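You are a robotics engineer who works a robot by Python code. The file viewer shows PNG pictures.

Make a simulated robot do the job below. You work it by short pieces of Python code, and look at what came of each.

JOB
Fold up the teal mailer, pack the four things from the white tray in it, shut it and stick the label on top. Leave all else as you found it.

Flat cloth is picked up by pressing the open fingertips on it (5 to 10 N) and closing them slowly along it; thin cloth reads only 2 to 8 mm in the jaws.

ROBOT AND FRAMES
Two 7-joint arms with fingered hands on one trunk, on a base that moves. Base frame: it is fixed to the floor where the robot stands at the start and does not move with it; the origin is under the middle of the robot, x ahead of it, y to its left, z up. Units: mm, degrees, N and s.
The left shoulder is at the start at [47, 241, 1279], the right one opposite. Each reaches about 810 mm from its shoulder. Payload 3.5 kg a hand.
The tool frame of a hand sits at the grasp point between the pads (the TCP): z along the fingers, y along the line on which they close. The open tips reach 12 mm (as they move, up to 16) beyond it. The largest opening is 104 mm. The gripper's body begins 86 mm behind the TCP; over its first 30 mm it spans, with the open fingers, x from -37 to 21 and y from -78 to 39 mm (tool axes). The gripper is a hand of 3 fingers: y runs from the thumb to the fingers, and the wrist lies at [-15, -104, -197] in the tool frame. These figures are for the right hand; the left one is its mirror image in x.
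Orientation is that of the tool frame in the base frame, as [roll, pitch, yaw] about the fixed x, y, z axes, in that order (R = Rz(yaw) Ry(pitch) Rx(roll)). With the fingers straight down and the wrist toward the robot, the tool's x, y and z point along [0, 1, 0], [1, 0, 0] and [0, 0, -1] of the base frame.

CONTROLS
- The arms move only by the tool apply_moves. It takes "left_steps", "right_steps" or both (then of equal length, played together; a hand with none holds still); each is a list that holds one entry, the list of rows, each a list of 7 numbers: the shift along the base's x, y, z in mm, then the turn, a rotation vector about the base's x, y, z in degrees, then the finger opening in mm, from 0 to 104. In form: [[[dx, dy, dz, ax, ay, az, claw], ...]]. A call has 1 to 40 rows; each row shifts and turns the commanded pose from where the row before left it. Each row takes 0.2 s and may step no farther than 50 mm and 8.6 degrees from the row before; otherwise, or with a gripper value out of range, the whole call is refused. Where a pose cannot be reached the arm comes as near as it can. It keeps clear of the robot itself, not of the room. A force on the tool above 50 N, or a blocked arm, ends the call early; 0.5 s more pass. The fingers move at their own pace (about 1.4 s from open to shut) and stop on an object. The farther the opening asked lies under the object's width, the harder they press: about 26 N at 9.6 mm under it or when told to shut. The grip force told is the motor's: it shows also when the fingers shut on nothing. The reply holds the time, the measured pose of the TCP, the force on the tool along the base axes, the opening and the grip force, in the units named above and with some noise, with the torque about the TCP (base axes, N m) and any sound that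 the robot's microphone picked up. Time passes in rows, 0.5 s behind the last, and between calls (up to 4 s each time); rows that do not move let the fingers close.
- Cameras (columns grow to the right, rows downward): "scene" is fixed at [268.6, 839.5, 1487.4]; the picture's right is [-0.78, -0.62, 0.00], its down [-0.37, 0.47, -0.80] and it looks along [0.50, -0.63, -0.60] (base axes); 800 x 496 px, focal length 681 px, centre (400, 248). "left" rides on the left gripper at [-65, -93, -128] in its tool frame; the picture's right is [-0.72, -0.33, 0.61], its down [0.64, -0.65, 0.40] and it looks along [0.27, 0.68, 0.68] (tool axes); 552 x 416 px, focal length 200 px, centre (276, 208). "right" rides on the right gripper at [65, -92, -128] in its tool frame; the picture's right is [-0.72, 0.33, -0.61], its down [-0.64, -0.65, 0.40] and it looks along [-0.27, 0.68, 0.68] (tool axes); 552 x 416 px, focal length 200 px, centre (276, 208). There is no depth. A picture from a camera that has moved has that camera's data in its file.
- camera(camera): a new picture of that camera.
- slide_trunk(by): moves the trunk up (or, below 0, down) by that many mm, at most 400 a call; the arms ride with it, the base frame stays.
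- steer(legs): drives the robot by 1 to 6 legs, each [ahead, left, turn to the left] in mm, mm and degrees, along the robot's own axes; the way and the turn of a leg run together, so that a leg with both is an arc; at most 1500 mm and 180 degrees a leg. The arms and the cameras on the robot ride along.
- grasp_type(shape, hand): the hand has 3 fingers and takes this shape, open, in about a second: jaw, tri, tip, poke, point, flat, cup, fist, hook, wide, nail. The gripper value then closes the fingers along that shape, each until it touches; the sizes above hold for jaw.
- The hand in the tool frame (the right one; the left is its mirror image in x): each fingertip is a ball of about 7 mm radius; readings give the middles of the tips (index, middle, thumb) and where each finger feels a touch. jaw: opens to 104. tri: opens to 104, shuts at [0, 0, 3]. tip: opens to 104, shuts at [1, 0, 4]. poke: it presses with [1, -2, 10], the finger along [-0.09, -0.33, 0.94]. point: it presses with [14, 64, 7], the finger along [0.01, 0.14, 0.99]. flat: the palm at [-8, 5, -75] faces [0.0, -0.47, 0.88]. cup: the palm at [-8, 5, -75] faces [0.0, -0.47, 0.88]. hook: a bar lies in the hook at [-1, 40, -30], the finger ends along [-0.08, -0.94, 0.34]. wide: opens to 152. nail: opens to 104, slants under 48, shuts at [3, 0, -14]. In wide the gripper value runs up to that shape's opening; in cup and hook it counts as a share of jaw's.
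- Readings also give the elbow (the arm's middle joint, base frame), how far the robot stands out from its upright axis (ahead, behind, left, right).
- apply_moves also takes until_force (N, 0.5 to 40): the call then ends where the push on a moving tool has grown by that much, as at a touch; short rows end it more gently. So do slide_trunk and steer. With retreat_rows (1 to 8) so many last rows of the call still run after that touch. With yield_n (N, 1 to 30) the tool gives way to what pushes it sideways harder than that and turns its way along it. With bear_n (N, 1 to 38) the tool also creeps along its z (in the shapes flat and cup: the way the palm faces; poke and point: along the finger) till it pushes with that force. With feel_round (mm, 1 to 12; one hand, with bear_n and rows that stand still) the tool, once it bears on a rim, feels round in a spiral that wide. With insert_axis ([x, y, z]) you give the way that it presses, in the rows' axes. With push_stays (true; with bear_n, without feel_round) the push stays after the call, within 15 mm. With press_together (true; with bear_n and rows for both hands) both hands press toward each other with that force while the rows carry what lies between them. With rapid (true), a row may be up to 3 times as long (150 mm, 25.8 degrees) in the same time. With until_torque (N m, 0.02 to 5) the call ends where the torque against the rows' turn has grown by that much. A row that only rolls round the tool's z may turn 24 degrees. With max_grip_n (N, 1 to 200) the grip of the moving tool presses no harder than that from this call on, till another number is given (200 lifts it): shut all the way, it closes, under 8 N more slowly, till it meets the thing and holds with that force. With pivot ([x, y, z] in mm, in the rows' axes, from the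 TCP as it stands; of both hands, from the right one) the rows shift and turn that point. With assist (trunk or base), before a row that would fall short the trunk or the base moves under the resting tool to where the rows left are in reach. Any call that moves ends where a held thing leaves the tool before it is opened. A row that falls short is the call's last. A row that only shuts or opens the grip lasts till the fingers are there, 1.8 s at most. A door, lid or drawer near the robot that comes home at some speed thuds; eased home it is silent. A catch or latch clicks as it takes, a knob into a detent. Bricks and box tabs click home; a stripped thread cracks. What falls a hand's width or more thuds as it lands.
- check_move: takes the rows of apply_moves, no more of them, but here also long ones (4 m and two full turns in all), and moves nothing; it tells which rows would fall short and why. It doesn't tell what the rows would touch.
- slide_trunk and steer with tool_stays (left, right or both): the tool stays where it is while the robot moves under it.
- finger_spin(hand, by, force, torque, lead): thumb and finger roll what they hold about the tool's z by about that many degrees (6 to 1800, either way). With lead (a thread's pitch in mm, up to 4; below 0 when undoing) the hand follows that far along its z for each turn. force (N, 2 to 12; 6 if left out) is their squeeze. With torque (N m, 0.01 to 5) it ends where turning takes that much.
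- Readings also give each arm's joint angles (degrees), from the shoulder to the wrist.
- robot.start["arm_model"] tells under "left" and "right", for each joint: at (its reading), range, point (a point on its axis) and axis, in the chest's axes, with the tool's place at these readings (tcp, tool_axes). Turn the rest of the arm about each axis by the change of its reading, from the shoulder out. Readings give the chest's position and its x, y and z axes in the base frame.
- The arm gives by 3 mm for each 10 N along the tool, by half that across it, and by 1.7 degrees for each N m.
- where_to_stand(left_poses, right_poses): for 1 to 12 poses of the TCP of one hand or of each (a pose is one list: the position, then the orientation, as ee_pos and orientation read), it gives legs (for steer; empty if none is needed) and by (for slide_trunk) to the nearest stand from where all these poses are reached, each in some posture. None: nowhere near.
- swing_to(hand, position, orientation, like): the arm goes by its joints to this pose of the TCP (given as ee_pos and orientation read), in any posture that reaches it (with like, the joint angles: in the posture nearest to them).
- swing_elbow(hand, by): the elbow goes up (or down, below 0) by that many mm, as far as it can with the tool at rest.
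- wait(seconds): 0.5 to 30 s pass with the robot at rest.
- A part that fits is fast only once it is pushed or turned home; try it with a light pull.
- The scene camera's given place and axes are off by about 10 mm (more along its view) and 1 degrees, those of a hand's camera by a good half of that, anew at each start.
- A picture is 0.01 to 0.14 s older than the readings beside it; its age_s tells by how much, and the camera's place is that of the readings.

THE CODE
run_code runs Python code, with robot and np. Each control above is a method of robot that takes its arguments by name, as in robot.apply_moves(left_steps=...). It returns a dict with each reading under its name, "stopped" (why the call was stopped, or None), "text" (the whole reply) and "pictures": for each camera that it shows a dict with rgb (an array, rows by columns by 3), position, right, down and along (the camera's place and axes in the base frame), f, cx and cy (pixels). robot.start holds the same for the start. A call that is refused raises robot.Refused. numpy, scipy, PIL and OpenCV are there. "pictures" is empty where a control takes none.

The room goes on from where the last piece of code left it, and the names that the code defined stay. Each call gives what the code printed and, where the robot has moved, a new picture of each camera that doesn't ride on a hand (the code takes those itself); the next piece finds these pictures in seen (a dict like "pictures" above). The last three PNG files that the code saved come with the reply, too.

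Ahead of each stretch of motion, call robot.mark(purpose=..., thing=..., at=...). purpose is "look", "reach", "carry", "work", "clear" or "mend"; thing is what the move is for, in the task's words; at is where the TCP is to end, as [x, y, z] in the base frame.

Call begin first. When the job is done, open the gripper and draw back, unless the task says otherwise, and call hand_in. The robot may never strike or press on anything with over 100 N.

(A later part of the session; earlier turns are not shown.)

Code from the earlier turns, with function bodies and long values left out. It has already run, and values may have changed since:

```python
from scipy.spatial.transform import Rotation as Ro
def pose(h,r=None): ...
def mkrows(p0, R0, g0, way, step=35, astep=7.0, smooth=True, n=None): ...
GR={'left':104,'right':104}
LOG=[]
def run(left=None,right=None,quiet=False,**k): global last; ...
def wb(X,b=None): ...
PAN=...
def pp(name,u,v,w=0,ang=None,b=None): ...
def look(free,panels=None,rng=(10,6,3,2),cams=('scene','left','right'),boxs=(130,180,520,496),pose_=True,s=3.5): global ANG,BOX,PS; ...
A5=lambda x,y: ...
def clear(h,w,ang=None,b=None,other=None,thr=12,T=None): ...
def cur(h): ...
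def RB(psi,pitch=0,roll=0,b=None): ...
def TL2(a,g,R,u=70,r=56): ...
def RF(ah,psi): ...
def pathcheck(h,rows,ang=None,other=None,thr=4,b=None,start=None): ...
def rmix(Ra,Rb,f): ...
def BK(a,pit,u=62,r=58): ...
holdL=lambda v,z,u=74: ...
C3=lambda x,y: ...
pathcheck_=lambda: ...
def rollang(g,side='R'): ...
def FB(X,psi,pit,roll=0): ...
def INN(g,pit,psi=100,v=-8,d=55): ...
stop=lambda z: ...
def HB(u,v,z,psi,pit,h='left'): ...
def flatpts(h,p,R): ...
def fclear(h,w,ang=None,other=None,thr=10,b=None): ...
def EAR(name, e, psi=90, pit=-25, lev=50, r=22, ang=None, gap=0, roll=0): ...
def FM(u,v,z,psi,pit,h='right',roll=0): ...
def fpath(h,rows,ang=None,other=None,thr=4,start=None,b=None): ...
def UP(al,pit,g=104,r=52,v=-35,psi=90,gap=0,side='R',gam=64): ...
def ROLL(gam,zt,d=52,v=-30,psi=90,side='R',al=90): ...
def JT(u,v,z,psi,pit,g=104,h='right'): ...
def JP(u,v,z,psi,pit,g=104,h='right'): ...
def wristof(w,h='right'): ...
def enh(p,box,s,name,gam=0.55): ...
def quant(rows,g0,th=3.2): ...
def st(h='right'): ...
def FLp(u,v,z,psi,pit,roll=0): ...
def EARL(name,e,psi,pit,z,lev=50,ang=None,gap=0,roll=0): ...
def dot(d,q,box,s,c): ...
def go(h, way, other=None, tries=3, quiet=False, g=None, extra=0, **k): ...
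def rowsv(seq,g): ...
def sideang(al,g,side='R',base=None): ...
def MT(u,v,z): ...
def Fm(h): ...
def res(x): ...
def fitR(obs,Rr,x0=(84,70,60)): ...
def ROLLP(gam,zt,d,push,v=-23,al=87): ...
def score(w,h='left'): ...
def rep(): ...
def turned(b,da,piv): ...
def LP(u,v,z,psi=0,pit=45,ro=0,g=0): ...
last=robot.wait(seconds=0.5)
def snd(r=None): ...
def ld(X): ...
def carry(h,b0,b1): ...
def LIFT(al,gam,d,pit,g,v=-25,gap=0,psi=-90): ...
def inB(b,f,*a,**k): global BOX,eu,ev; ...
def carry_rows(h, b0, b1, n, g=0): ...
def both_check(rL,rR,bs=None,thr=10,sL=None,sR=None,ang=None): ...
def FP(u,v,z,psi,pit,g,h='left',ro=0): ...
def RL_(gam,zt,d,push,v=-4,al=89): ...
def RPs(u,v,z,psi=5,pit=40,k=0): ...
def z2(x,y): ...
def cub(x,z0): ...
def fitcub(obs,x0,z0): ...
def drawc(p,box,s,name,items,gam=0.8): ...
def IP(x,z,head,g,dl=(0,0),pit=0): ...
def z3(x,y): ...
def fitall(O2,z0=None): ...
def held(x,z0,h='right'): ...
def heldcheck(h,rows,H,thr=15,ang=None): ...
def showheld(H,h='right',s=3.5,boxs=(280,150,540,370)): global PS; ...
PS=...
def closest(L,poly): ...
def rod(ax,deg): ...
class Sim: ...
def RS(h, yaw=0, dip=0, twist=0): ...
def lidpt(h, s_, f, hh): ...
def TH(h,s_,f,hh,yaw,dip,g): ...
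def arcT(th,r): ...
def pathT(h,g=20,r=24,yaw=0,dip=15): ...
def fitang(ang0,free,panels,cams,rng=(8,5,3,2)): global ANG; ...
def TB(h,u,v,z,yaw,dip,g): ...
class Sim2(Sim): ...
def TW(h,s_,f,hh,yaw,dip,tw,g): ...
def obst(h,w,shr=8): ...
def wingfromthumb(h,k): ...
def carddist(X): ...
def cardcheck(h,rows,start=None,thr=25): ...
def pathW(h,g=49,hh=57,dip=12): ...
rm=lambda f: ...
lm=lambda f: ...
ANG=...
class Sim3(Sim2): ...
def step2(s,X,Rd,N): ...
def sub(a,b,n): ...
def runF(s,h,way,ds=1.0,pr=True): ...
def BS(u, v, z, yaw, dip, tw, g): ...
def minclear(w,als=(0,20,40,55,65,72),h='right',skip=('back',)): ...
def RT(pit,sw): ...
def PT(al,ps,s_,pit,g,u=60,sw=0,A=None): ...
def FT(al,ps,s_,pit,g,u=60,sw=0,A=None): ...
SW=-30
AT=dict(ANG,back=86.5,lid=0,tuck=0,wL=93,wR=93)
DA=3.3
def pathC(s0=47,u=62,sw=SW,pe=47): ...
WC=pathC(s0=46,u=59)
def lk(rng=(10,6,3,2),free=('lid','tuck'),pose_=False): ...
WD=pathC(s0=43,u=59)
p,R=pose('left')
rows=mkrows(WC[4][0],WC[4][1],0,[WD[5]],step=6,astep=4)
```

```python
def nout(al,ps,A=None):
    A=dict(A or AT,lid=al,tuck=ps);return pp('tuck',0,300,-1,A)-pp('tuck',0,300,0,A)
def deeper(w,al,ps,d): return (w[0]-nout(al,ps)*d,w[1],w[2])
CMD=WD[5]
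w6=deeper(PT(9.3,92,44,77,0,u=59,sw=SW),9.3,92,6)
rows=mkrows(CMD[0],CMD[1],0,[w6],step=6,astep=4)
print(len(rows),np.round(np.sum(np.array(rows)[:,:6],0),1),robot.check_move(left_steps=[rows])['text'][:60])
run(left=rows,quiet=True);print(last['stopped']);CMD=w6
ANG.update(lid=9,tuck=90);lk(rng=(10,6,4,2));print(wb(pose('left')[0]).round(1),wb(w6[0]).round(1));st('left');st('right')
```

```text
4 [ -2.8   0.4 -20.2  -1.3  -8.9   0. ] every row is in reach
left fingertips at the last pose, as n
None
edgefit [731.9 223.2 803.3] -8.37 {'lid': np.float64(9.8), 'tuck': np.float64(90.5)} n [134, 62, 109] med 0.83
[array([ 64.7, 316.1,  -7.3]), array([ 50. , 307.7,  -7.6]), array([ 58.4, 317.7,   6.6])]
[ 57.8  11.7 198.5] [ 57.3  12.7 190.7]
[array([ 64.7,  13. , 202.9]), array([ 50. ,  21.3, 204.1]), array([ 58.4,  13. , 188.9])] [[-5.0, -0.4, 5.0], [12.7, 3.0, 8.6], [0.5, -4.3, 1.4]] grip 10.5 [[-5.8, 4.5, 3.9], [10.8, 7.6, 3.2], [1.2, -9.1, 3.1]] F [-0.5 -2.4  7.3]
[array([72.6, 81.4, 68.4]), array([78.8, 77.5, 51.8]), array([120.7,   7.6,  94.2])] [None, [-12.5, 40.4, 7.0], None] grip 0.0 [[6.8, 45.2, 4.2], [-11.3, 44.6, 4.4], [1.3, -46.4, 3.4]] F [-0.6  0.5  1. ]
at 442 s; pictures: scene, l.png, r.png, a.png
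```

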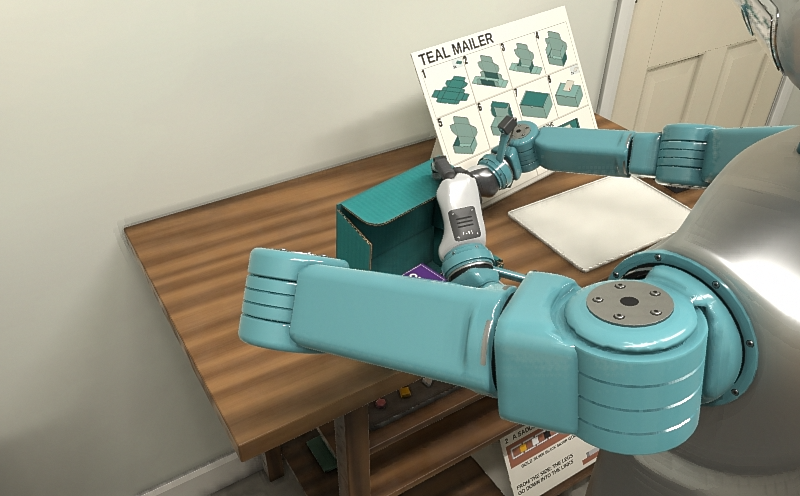

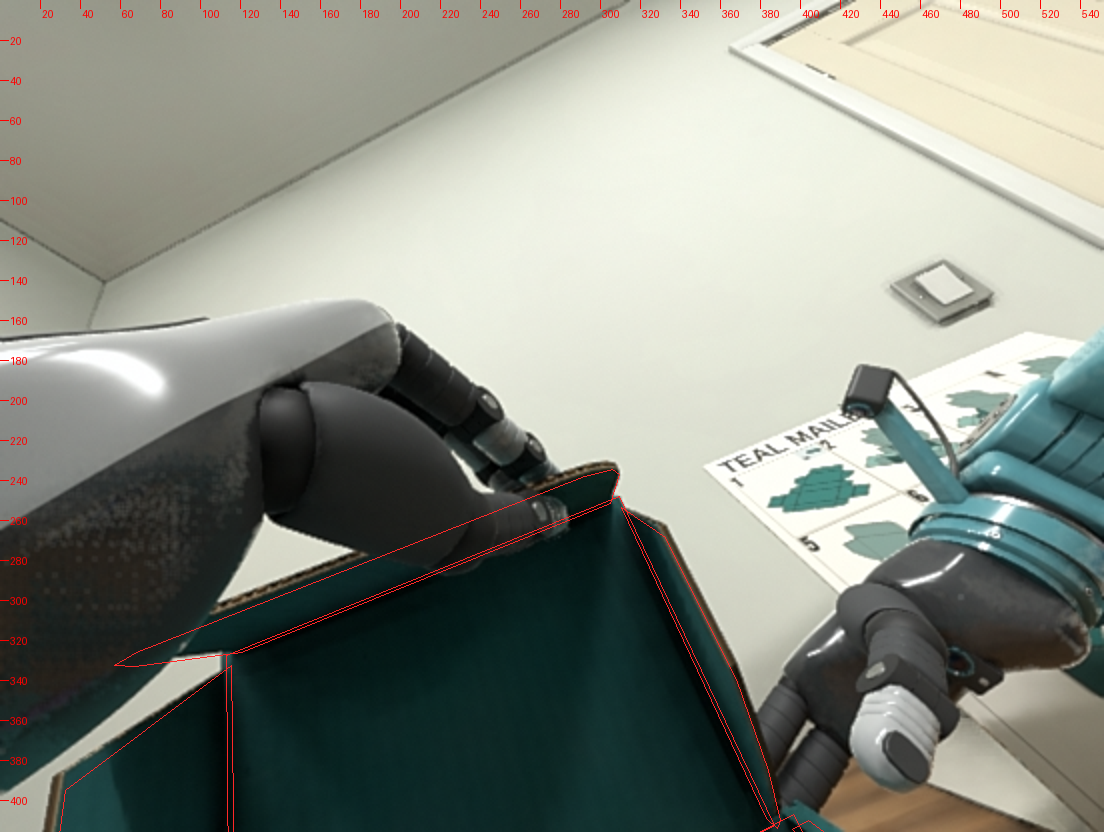

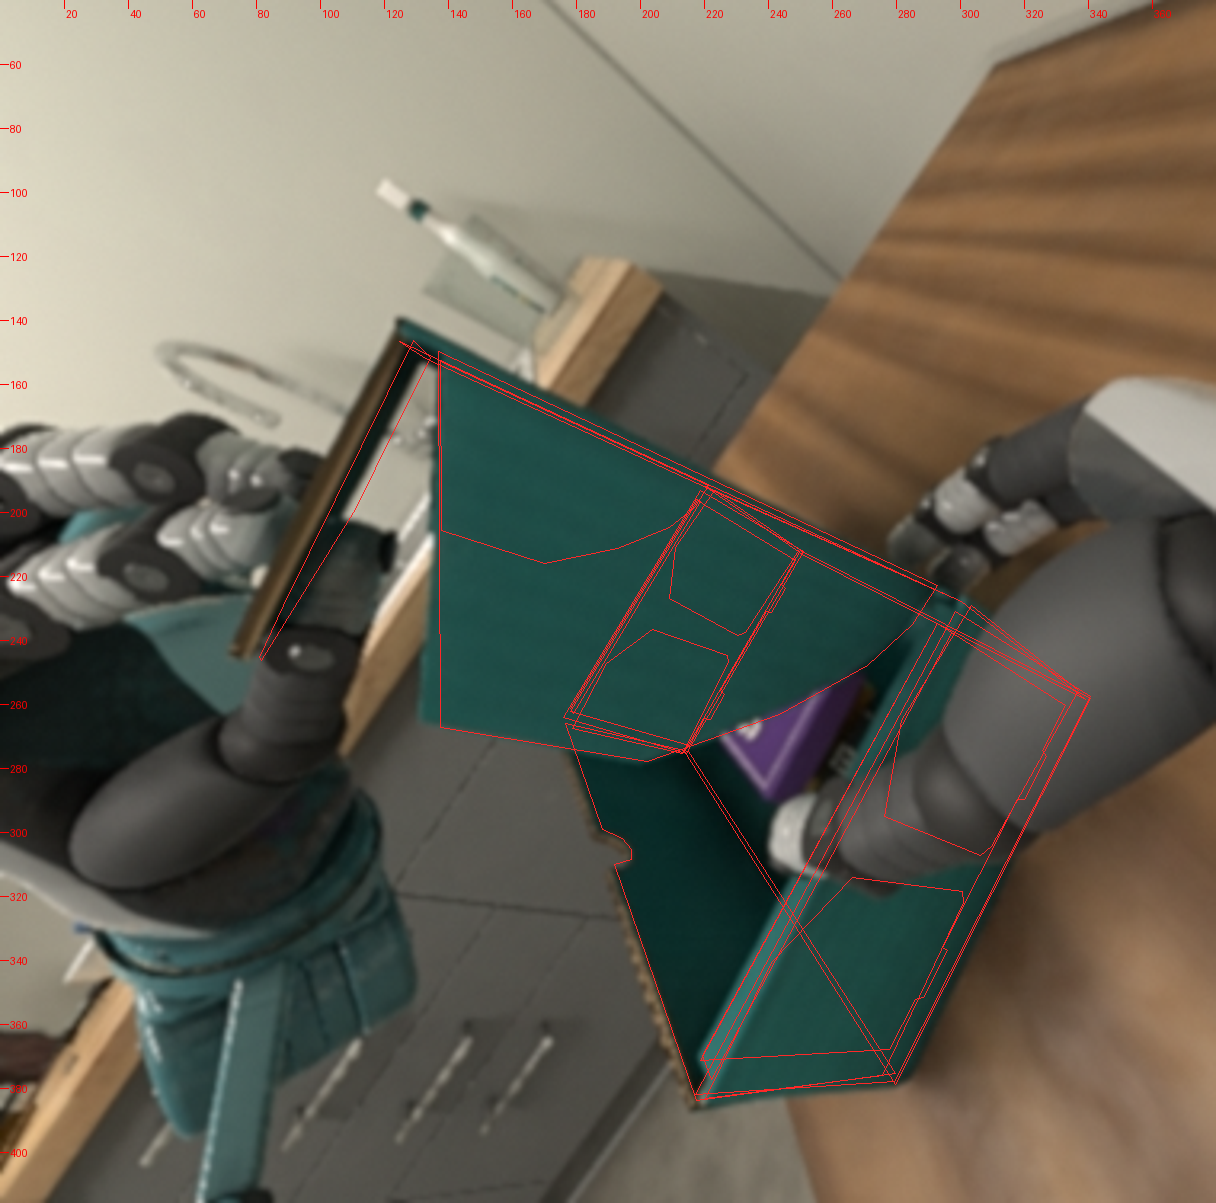

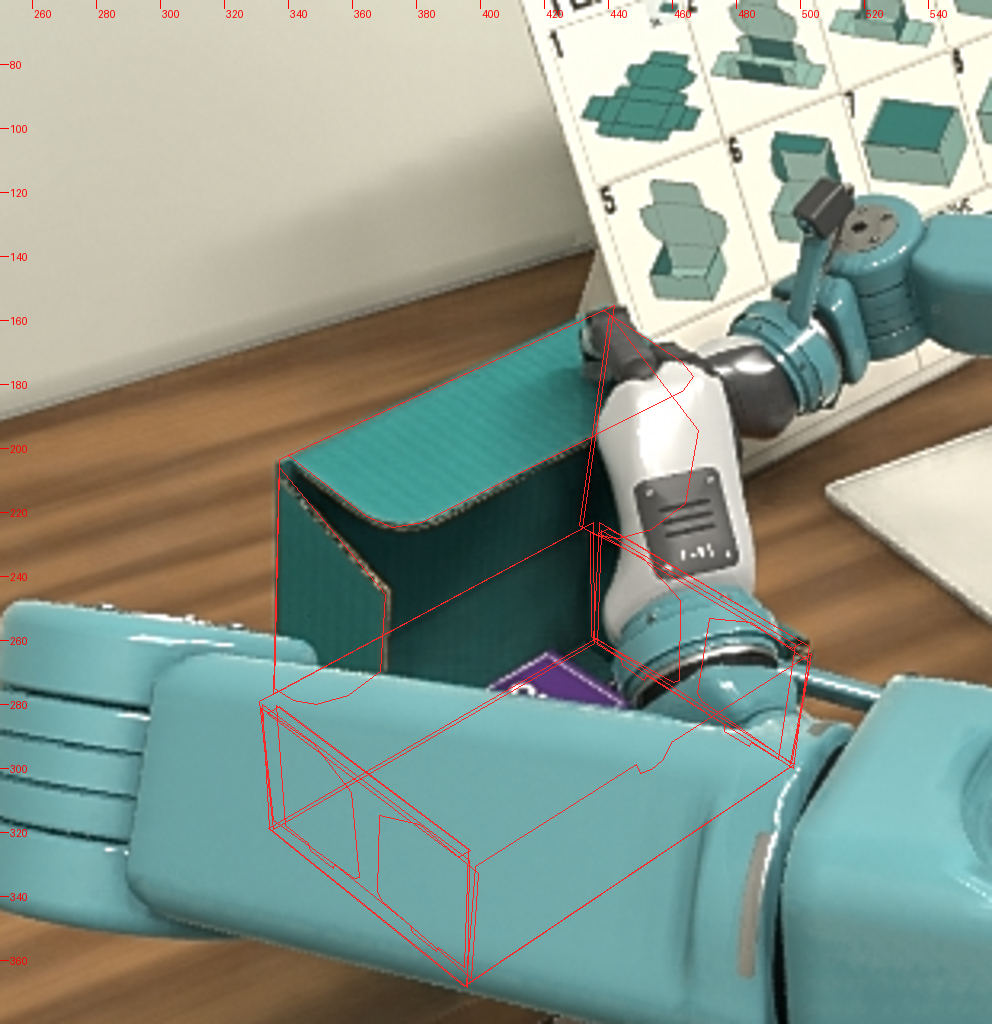

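```python
PLAN=[(9,97),(21,101),(36,104),(51,105),(63,106),(72,104)]
WE=[deeper(w,a+DA,p,6.0) for w,(a,p) in zip([FT(a+DA,p,s,pi,g,u=59,sw=SW) for (a,p),s,pi,g in zip(PLAN,[41,39,37,35,34,33],np.linspace(74,47,6),[28,34,38,38,38,38])],PLAN)]
r1=mkrows(CMD[0],CMD[1],0,[WE[0]],n=5)
r2=mkrows(WE[0][0],WE[0][1],28,[WE[1]],step=8,astep=4)
rows=quant(r1+r2,0)
for r in rows: print(np.round(r,1))
print(robot.check_move(left_steps=[rows])['text'][:60])
for w,(a,p) in zip(WE,PLAN): print(a,clear('left',(w[0]+nout(a+DA,p)*6,w[1],w[2]),ang=dict(AT,lid=a+DA,tuck=p),thr=10,other=(*pose('right'),76)))
```

```text
[-2.2  0.4 -2.9  0.1  0.6  0.   5.6]
[-2.2  0.4 -2.9  0.1  0.6 -0.  11.2]
[-2.2  0.4 -2.9  0.1  0.6  0.  16.8]
[-2.2  0.4 -2.9  0.1  0.6 -0.  22.4]
[-2.2  0.4 -2.9  0.1  0.6  0.  28. ]
[-6.2  0.9 -4.4  0.2  1.3  0.  28. ]
[-6.2  0.9 -4.4  0.2  1.3  0.  28. ]
[-6.2  0.9 -4.4  0.2  1.3  0.  32.5]
[-6.2  0.9 -4.4  0.2  1.3 -0.  32.5]
every row is in reach
left fingertips at the last pose, as n
9 tuck/index:5+middle:0
21 tuck/index:7+middle:0
36 tuck/index:9+middle:0
51 tuck/index:9+middle:-0
63 tuck/index:8+middle:-0
72 front/index:6+middle:2 tuck/index:7+middle:0
at 442 s; pictures: scene
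```

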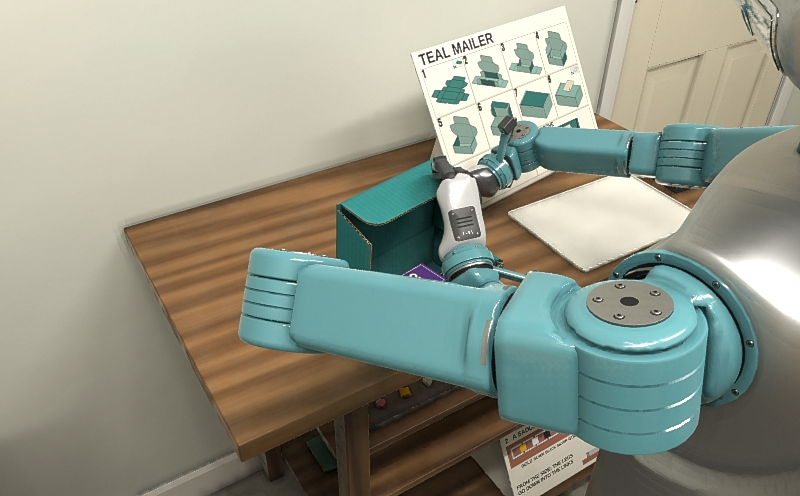

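```python
robot.mark(purpose='work',thing='lid of the teal mailer',at=[float(x) for x in WE[-1][0]])
run(left=rows,quiet=True);print(last['stopped']);snd();CMD=(WE[1][0],WE[1][1],GR['left'])
ANG.update(lid=23,tuck=100);lk(rng=(12,6,4,2));print(wb(pose('left')[0]).round(1),wb(CMD[0]).round(1));st('left');st('right')
```

```text
None
edgefit [731.9 223.2 803.3] -8.37 {'lid': np.float64(22.1), 'tuck': np.float64(101.0)} n [134, 74, 144] med 1.18
[array([ 63.3, 317.7, -15.3]), array([ 47.8, 306.2, -13.3]), array([ 58.3, 351.8,  16.9])]
[ 56.2 -24.7 164.9] [ 57.  -23.7 158.9]
[array([ 63.3, -16.7, 185.4]), array([ 47.8,  -5.7, 189.3]), array([ 58.3, -30.7, 140.7])] [None, [14.6, 28.8, 12.6], None] grip 0.1 [[-6.2, 21.9, 3.9], [11.6, 29.7, 3.8], [0.0, -24.8, 3.5]] F [-1.8 -0.3  5.3]
[array([72.5, 81.6, 68.5]), array([78.7, 77.7, 51.9]), array([120.6,   7.8,  94.3])] [None, [-11.6, 39.6, 7.2], None] grip 0.1 [[6.8, 45.2, 4.2], [-11.3, 44.6, 4.4], [1.3, -46.4, 3.4]] F [ 1.1  0.8 -0.2]
at 445 s; pictures: scene, l.png, r.png, a.png
```

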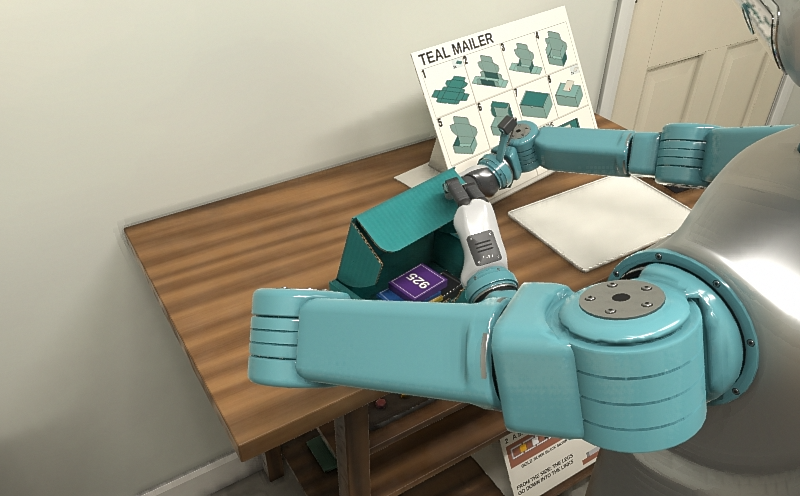

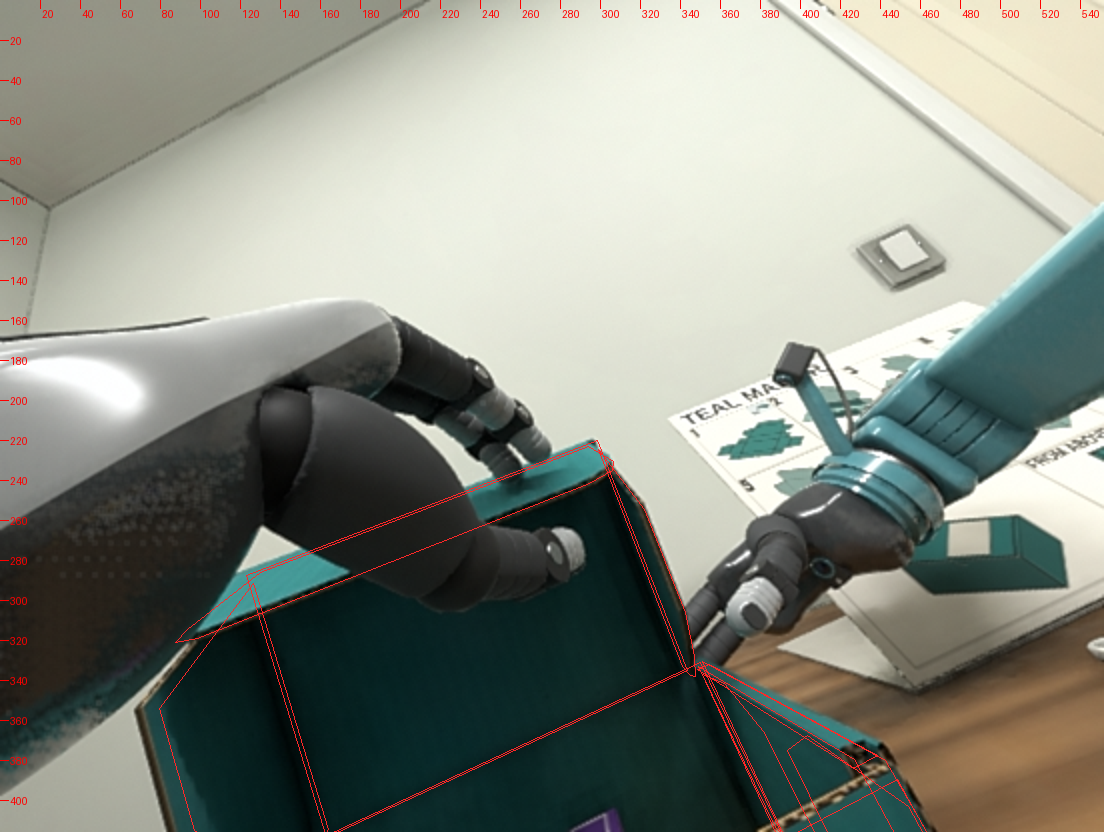

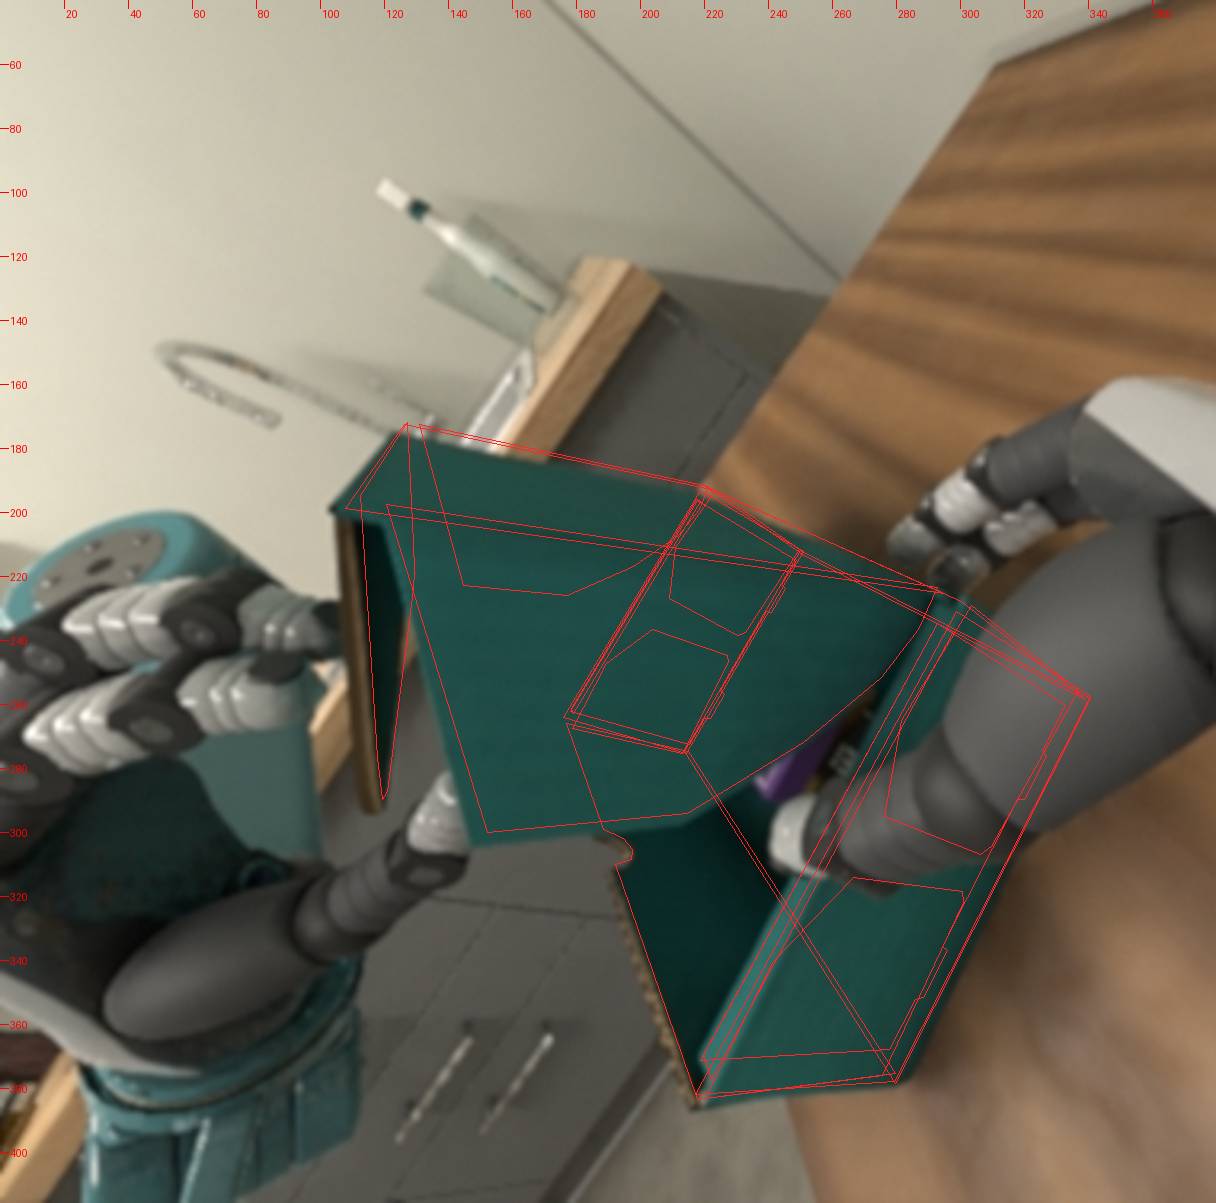

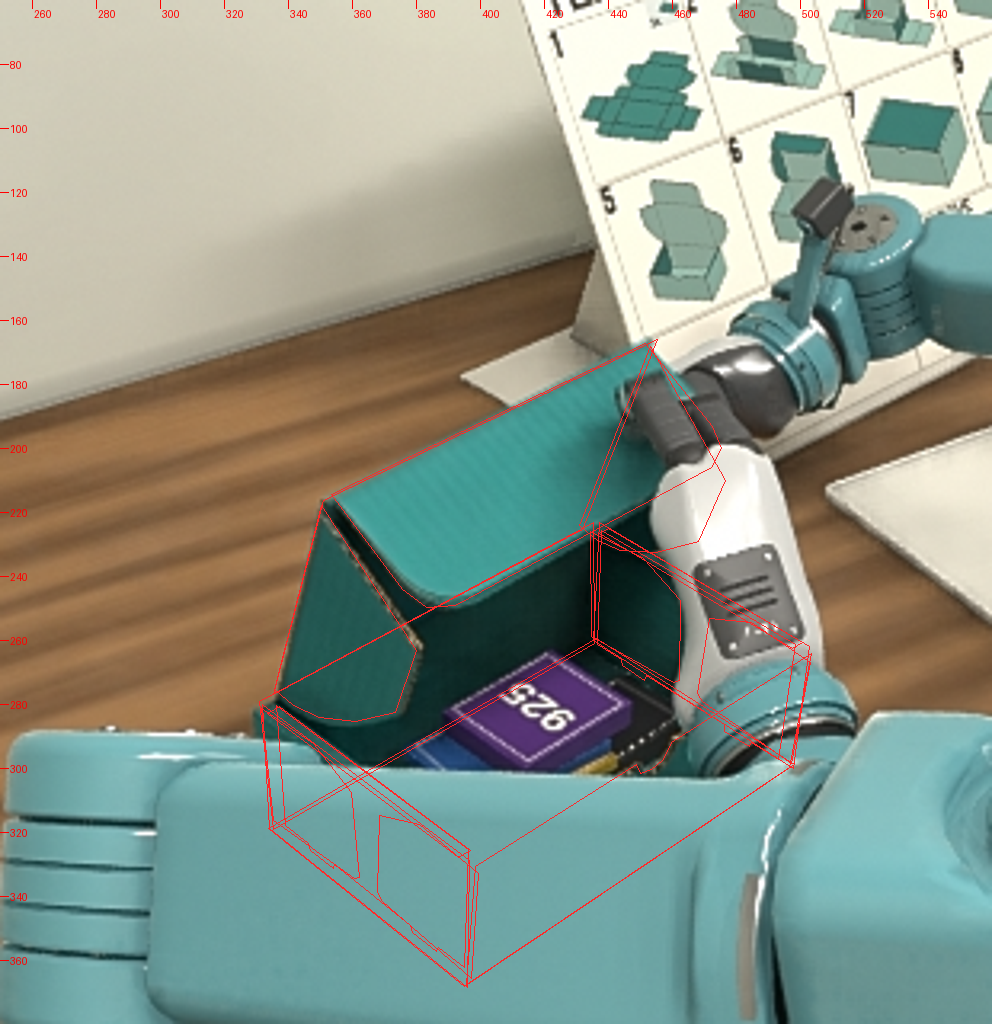

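```python
rows=quant(mkrows(CMD[0],CMD[1],CMD[2],[WE[2]],step=8,astep=4),CMD[2])
print(len(rows),[r[6] for r in rows],robot.check_move(left_steps=[rows])['text'][:22])
run(left=rows,quiet=True);print(last['stopped']);snd();CMD=(WE[2][0],WE[2][1],GR['left'])
ANG.update(lid=37,tuck=103);lk(rng=(12,6,4,2));print(wb(pose('left')[0]).round(1),wb(CMD[0]).round(1));st('left');st('right')
```

```text
5 [32.5, 32.5, 35.8, 35.8, 35.8] every row is in reach

None
edgefit [731.9 223.2 803.3] -8.37 {'lid': np.float64(26.7), 'tuck': np.float64(109.7)} n [142, 85, 134] med 1.5
[array([ 64.6, 338. , -18.4]), array([ 50.4, 334.4, -11.5]), array([ 58.9, 384.7,   2.3])]
[ 58.  -51.5 137.6] [ 57.  -49.8 133.6]
[array([ 64.6, -39.8, 159.7]), array([ 50.4, -32.5, 157.1]), array([ 58.9, -60.3, 113. ])] [None, [15.1, 24.3, 12.1], None] grip 0.0 [[-5.7, 24.9, 4.1], [10.4, 26.0, 3.6], [1.0, -26.0, 2.9]] F [-0.4 -1.   2.1]
[array([72.7, 81.6, 68.5]), array([78.6, 78.1, 53.5]), array([120.8,   7.8,  94.3])] None grip 0.1 [[6.8, 45.2, 4.2], [-9.6, 44.5, 4.1], [1.3, -46.4, 3.4]] F [ 0.1  0.4 -0.5]
at 446 s; pictures: scene, l.png, r.png, a.png
```

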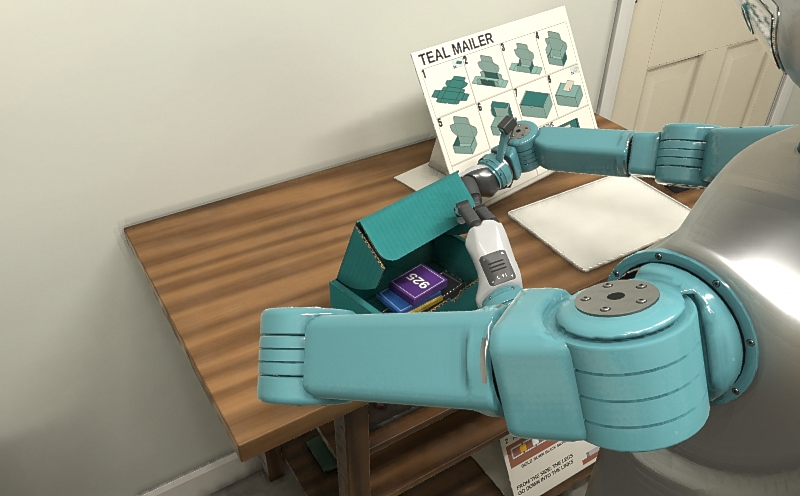

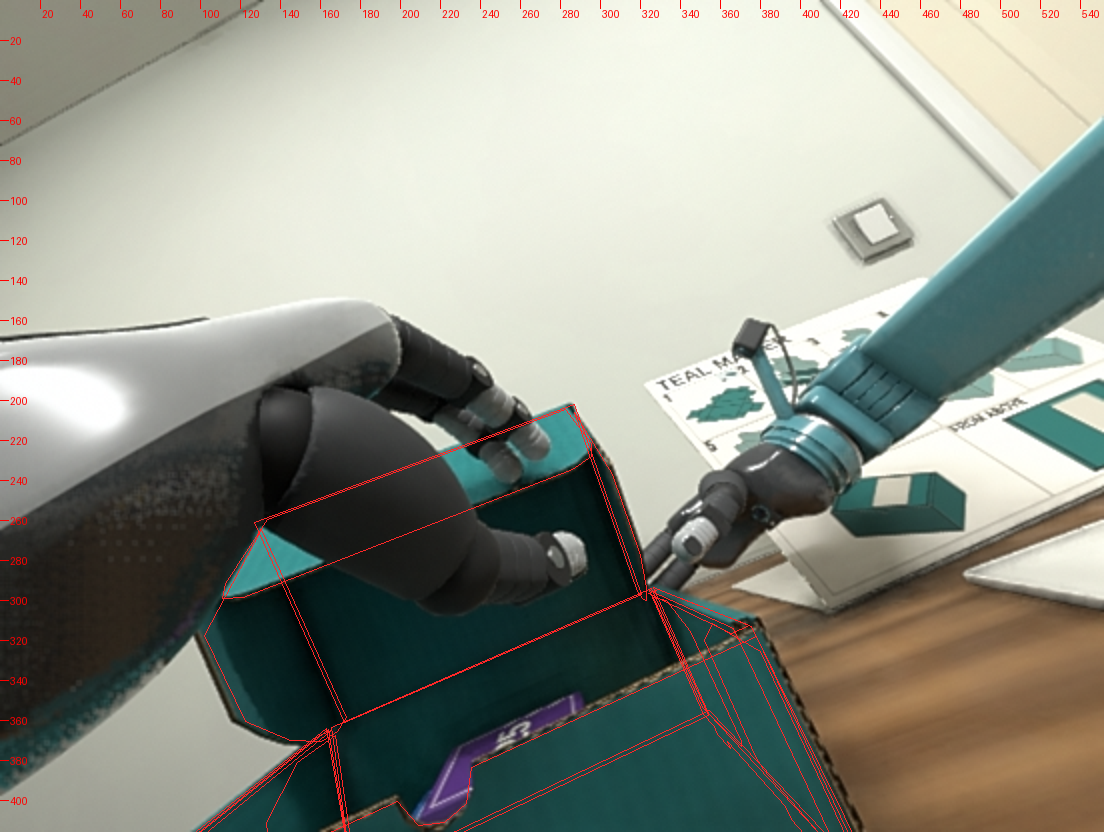

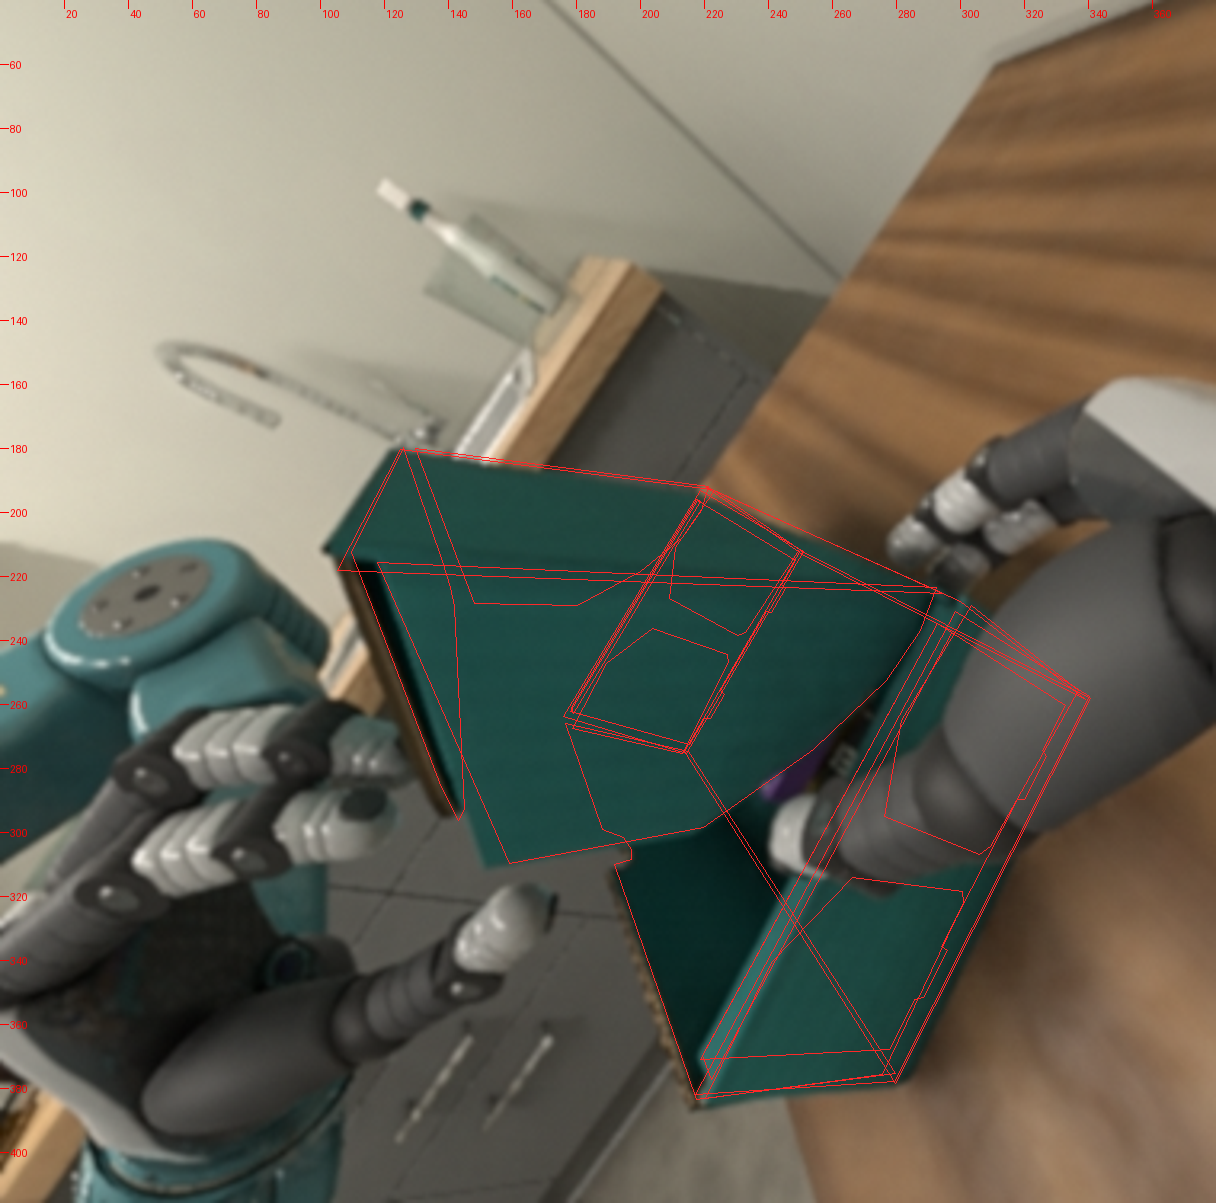

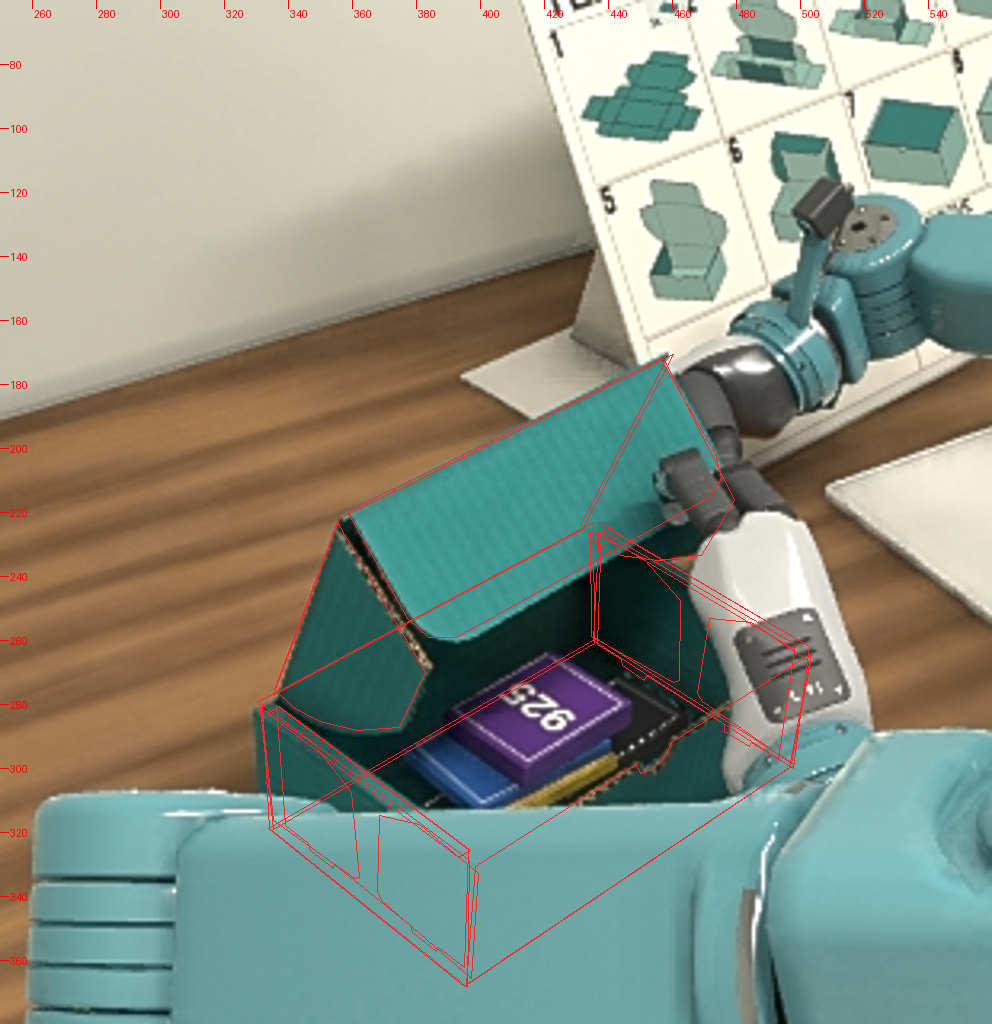

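```python
print(PAN['wR']);print(PAN['lid']);print(PAN['tuck']);print(PAN['sR']);print(PAN['iR']);print(PAN['oR']);print(PAN['back'])
def stack(cam,n=6):
    ps=[robot.camera(camera=cam)['pictures'][cam] for i in range(n)]
    p=dict(ps[-1]);p['rgb']=np.mean([q['rgb'].astype(float) for q in ps],0).round().astype(np.uint8);return p
SR=stack('right');SS=stack('scene');SL=stack('left')
enh(SR,(230,190,330,310),10,'r.png',0.6);enh(SS,(320,255,400,325),14,'a.png',0.6);enh(SL,(80,280,400,416),4,'l.png',0.55)
```

```text
('lid', (97.3, 0), (0, -1, 0), [(97.3, 142), (110, 144), (125, 152), (144, 171), (162, 198), (162, 240), (97.3, 266)])
('back', (0, 140), (1, 0, 0), [(-97.3, 140), (97.3, 140), (97.3, 271), (-97.3, 271)])
('lid', (0, 271), (1, 0, 0), [(-91.5, 271), (91.5, 271), (91.5, 320), (87.5, 331), (76, 336), (-76, 336), (-87.5, 331), (-91.5, 320)])
('oR', (181.3, 0), (0, -1, 0), [(181.3, -62.5), (188, -62.5), (188, 62.5), (181.3, 62.5)])
('sR', (188, 0), (0, -1, 0), [(188, -62.5), (258, -60.7), (258, -44), (261.5, -43), (261.5, -27), (258, -26), (258, 26), (261.5, 27), (261.5, 43), (258, 44), (258, 60.7), (188, 62.5)])
('base', (107.5, 0), (0, -1, 0), [(107.5, -67.5), (181.3, -67.5), (181.3, 67.5), (107.5, 67.5)])
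('base', (0, 67), (1, 0, 0), [(-105.3, 67), (105.3, 67), (105.3, 140), (-105.3, 140)])
at 446 s; pictures: r.png, a.png, l.png
```

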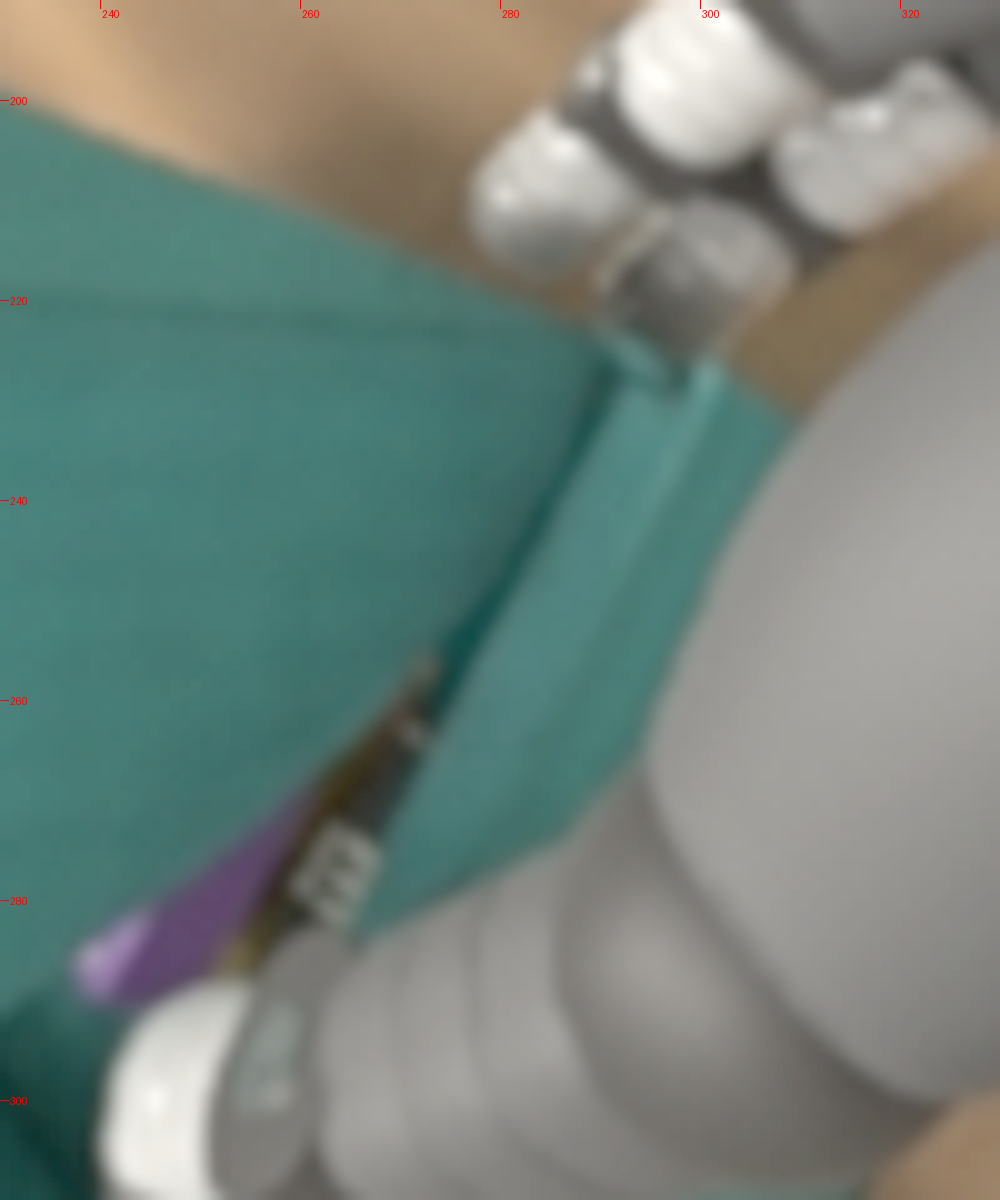

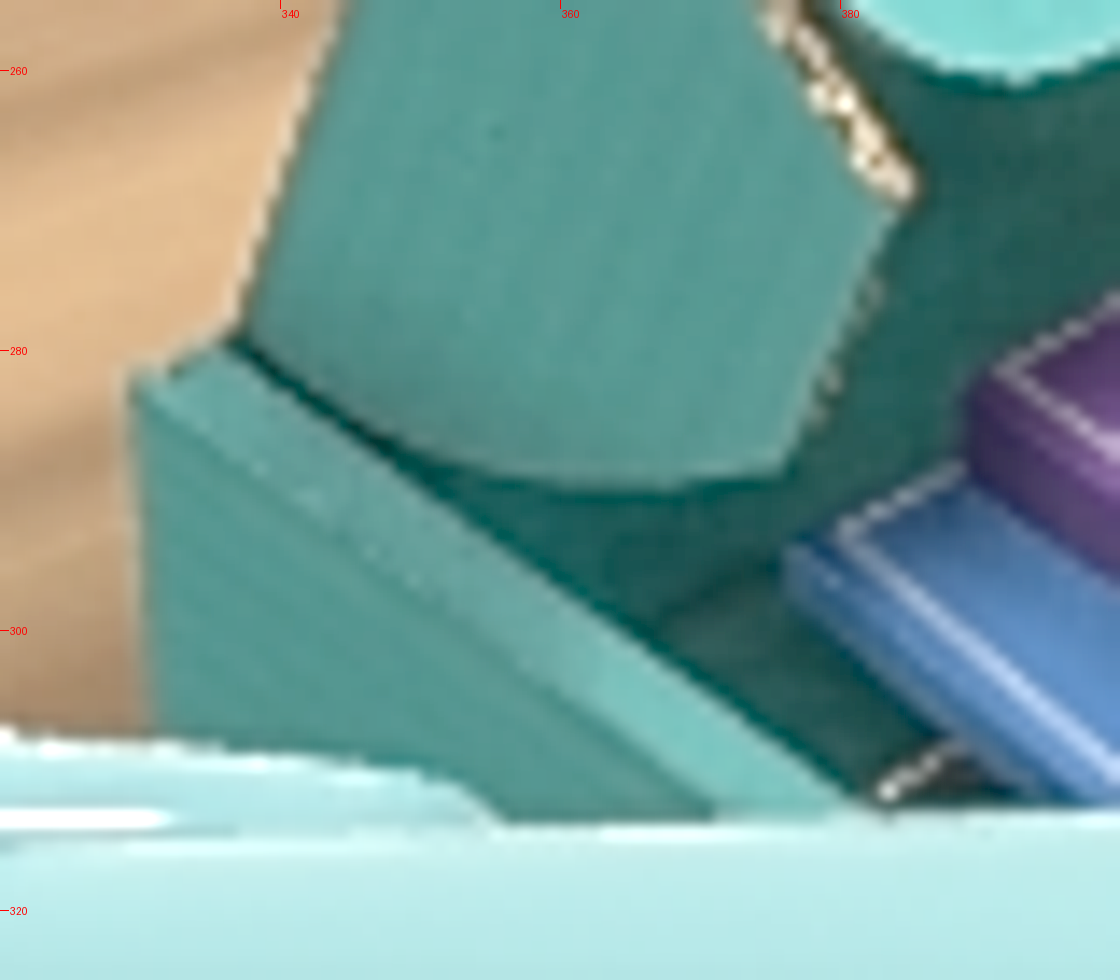

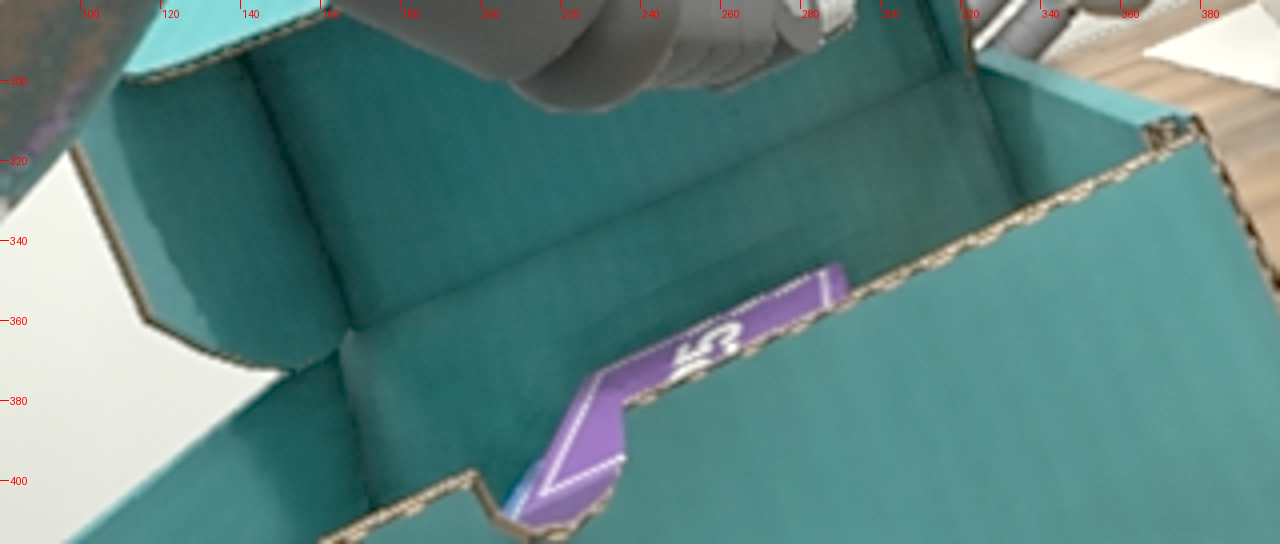

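```python
PS.update(right=SR,scene=SS,left=SL)
for cams in (['scene'],['left'],['right']):
    look(['lid','tuck'],panels=['lid','wR','wL','tuck'],rng=(5,3,2),cams=cams,pose_=False)
look(['lid','tuck','back'],panels=['lid','wR','wL','tuck','front','oR','oL'],rng=(5,3,2),pose_=False)
```

```text
edgefit [731.9 223.2 803.3] -8.37 {'lid': np.float64(26.8), 'tuck': np.float64(111.2)} n [142] med 0.74
edgefit [731.9 223.2 803.3] -8.37 {'lid': np.float64(27.0), 'tuck': np.float64(108.7)} n [86] med 1.25
edgefit [731.9 223.2 803.3] -8.37 {'lid': np.float64(24.3), 'tuck': np.float64(111.8)} n [116] med 1.07
edgefit [731.9 223.2 803.3] -8.37 {'lid': np.float64(20.8), 'tuck': np.float64(113.4), 'back': np.float64(90.2)} n [170, 159, 221] med 0.75
at 446 s; pictures: a.png, l.png, r.png
```

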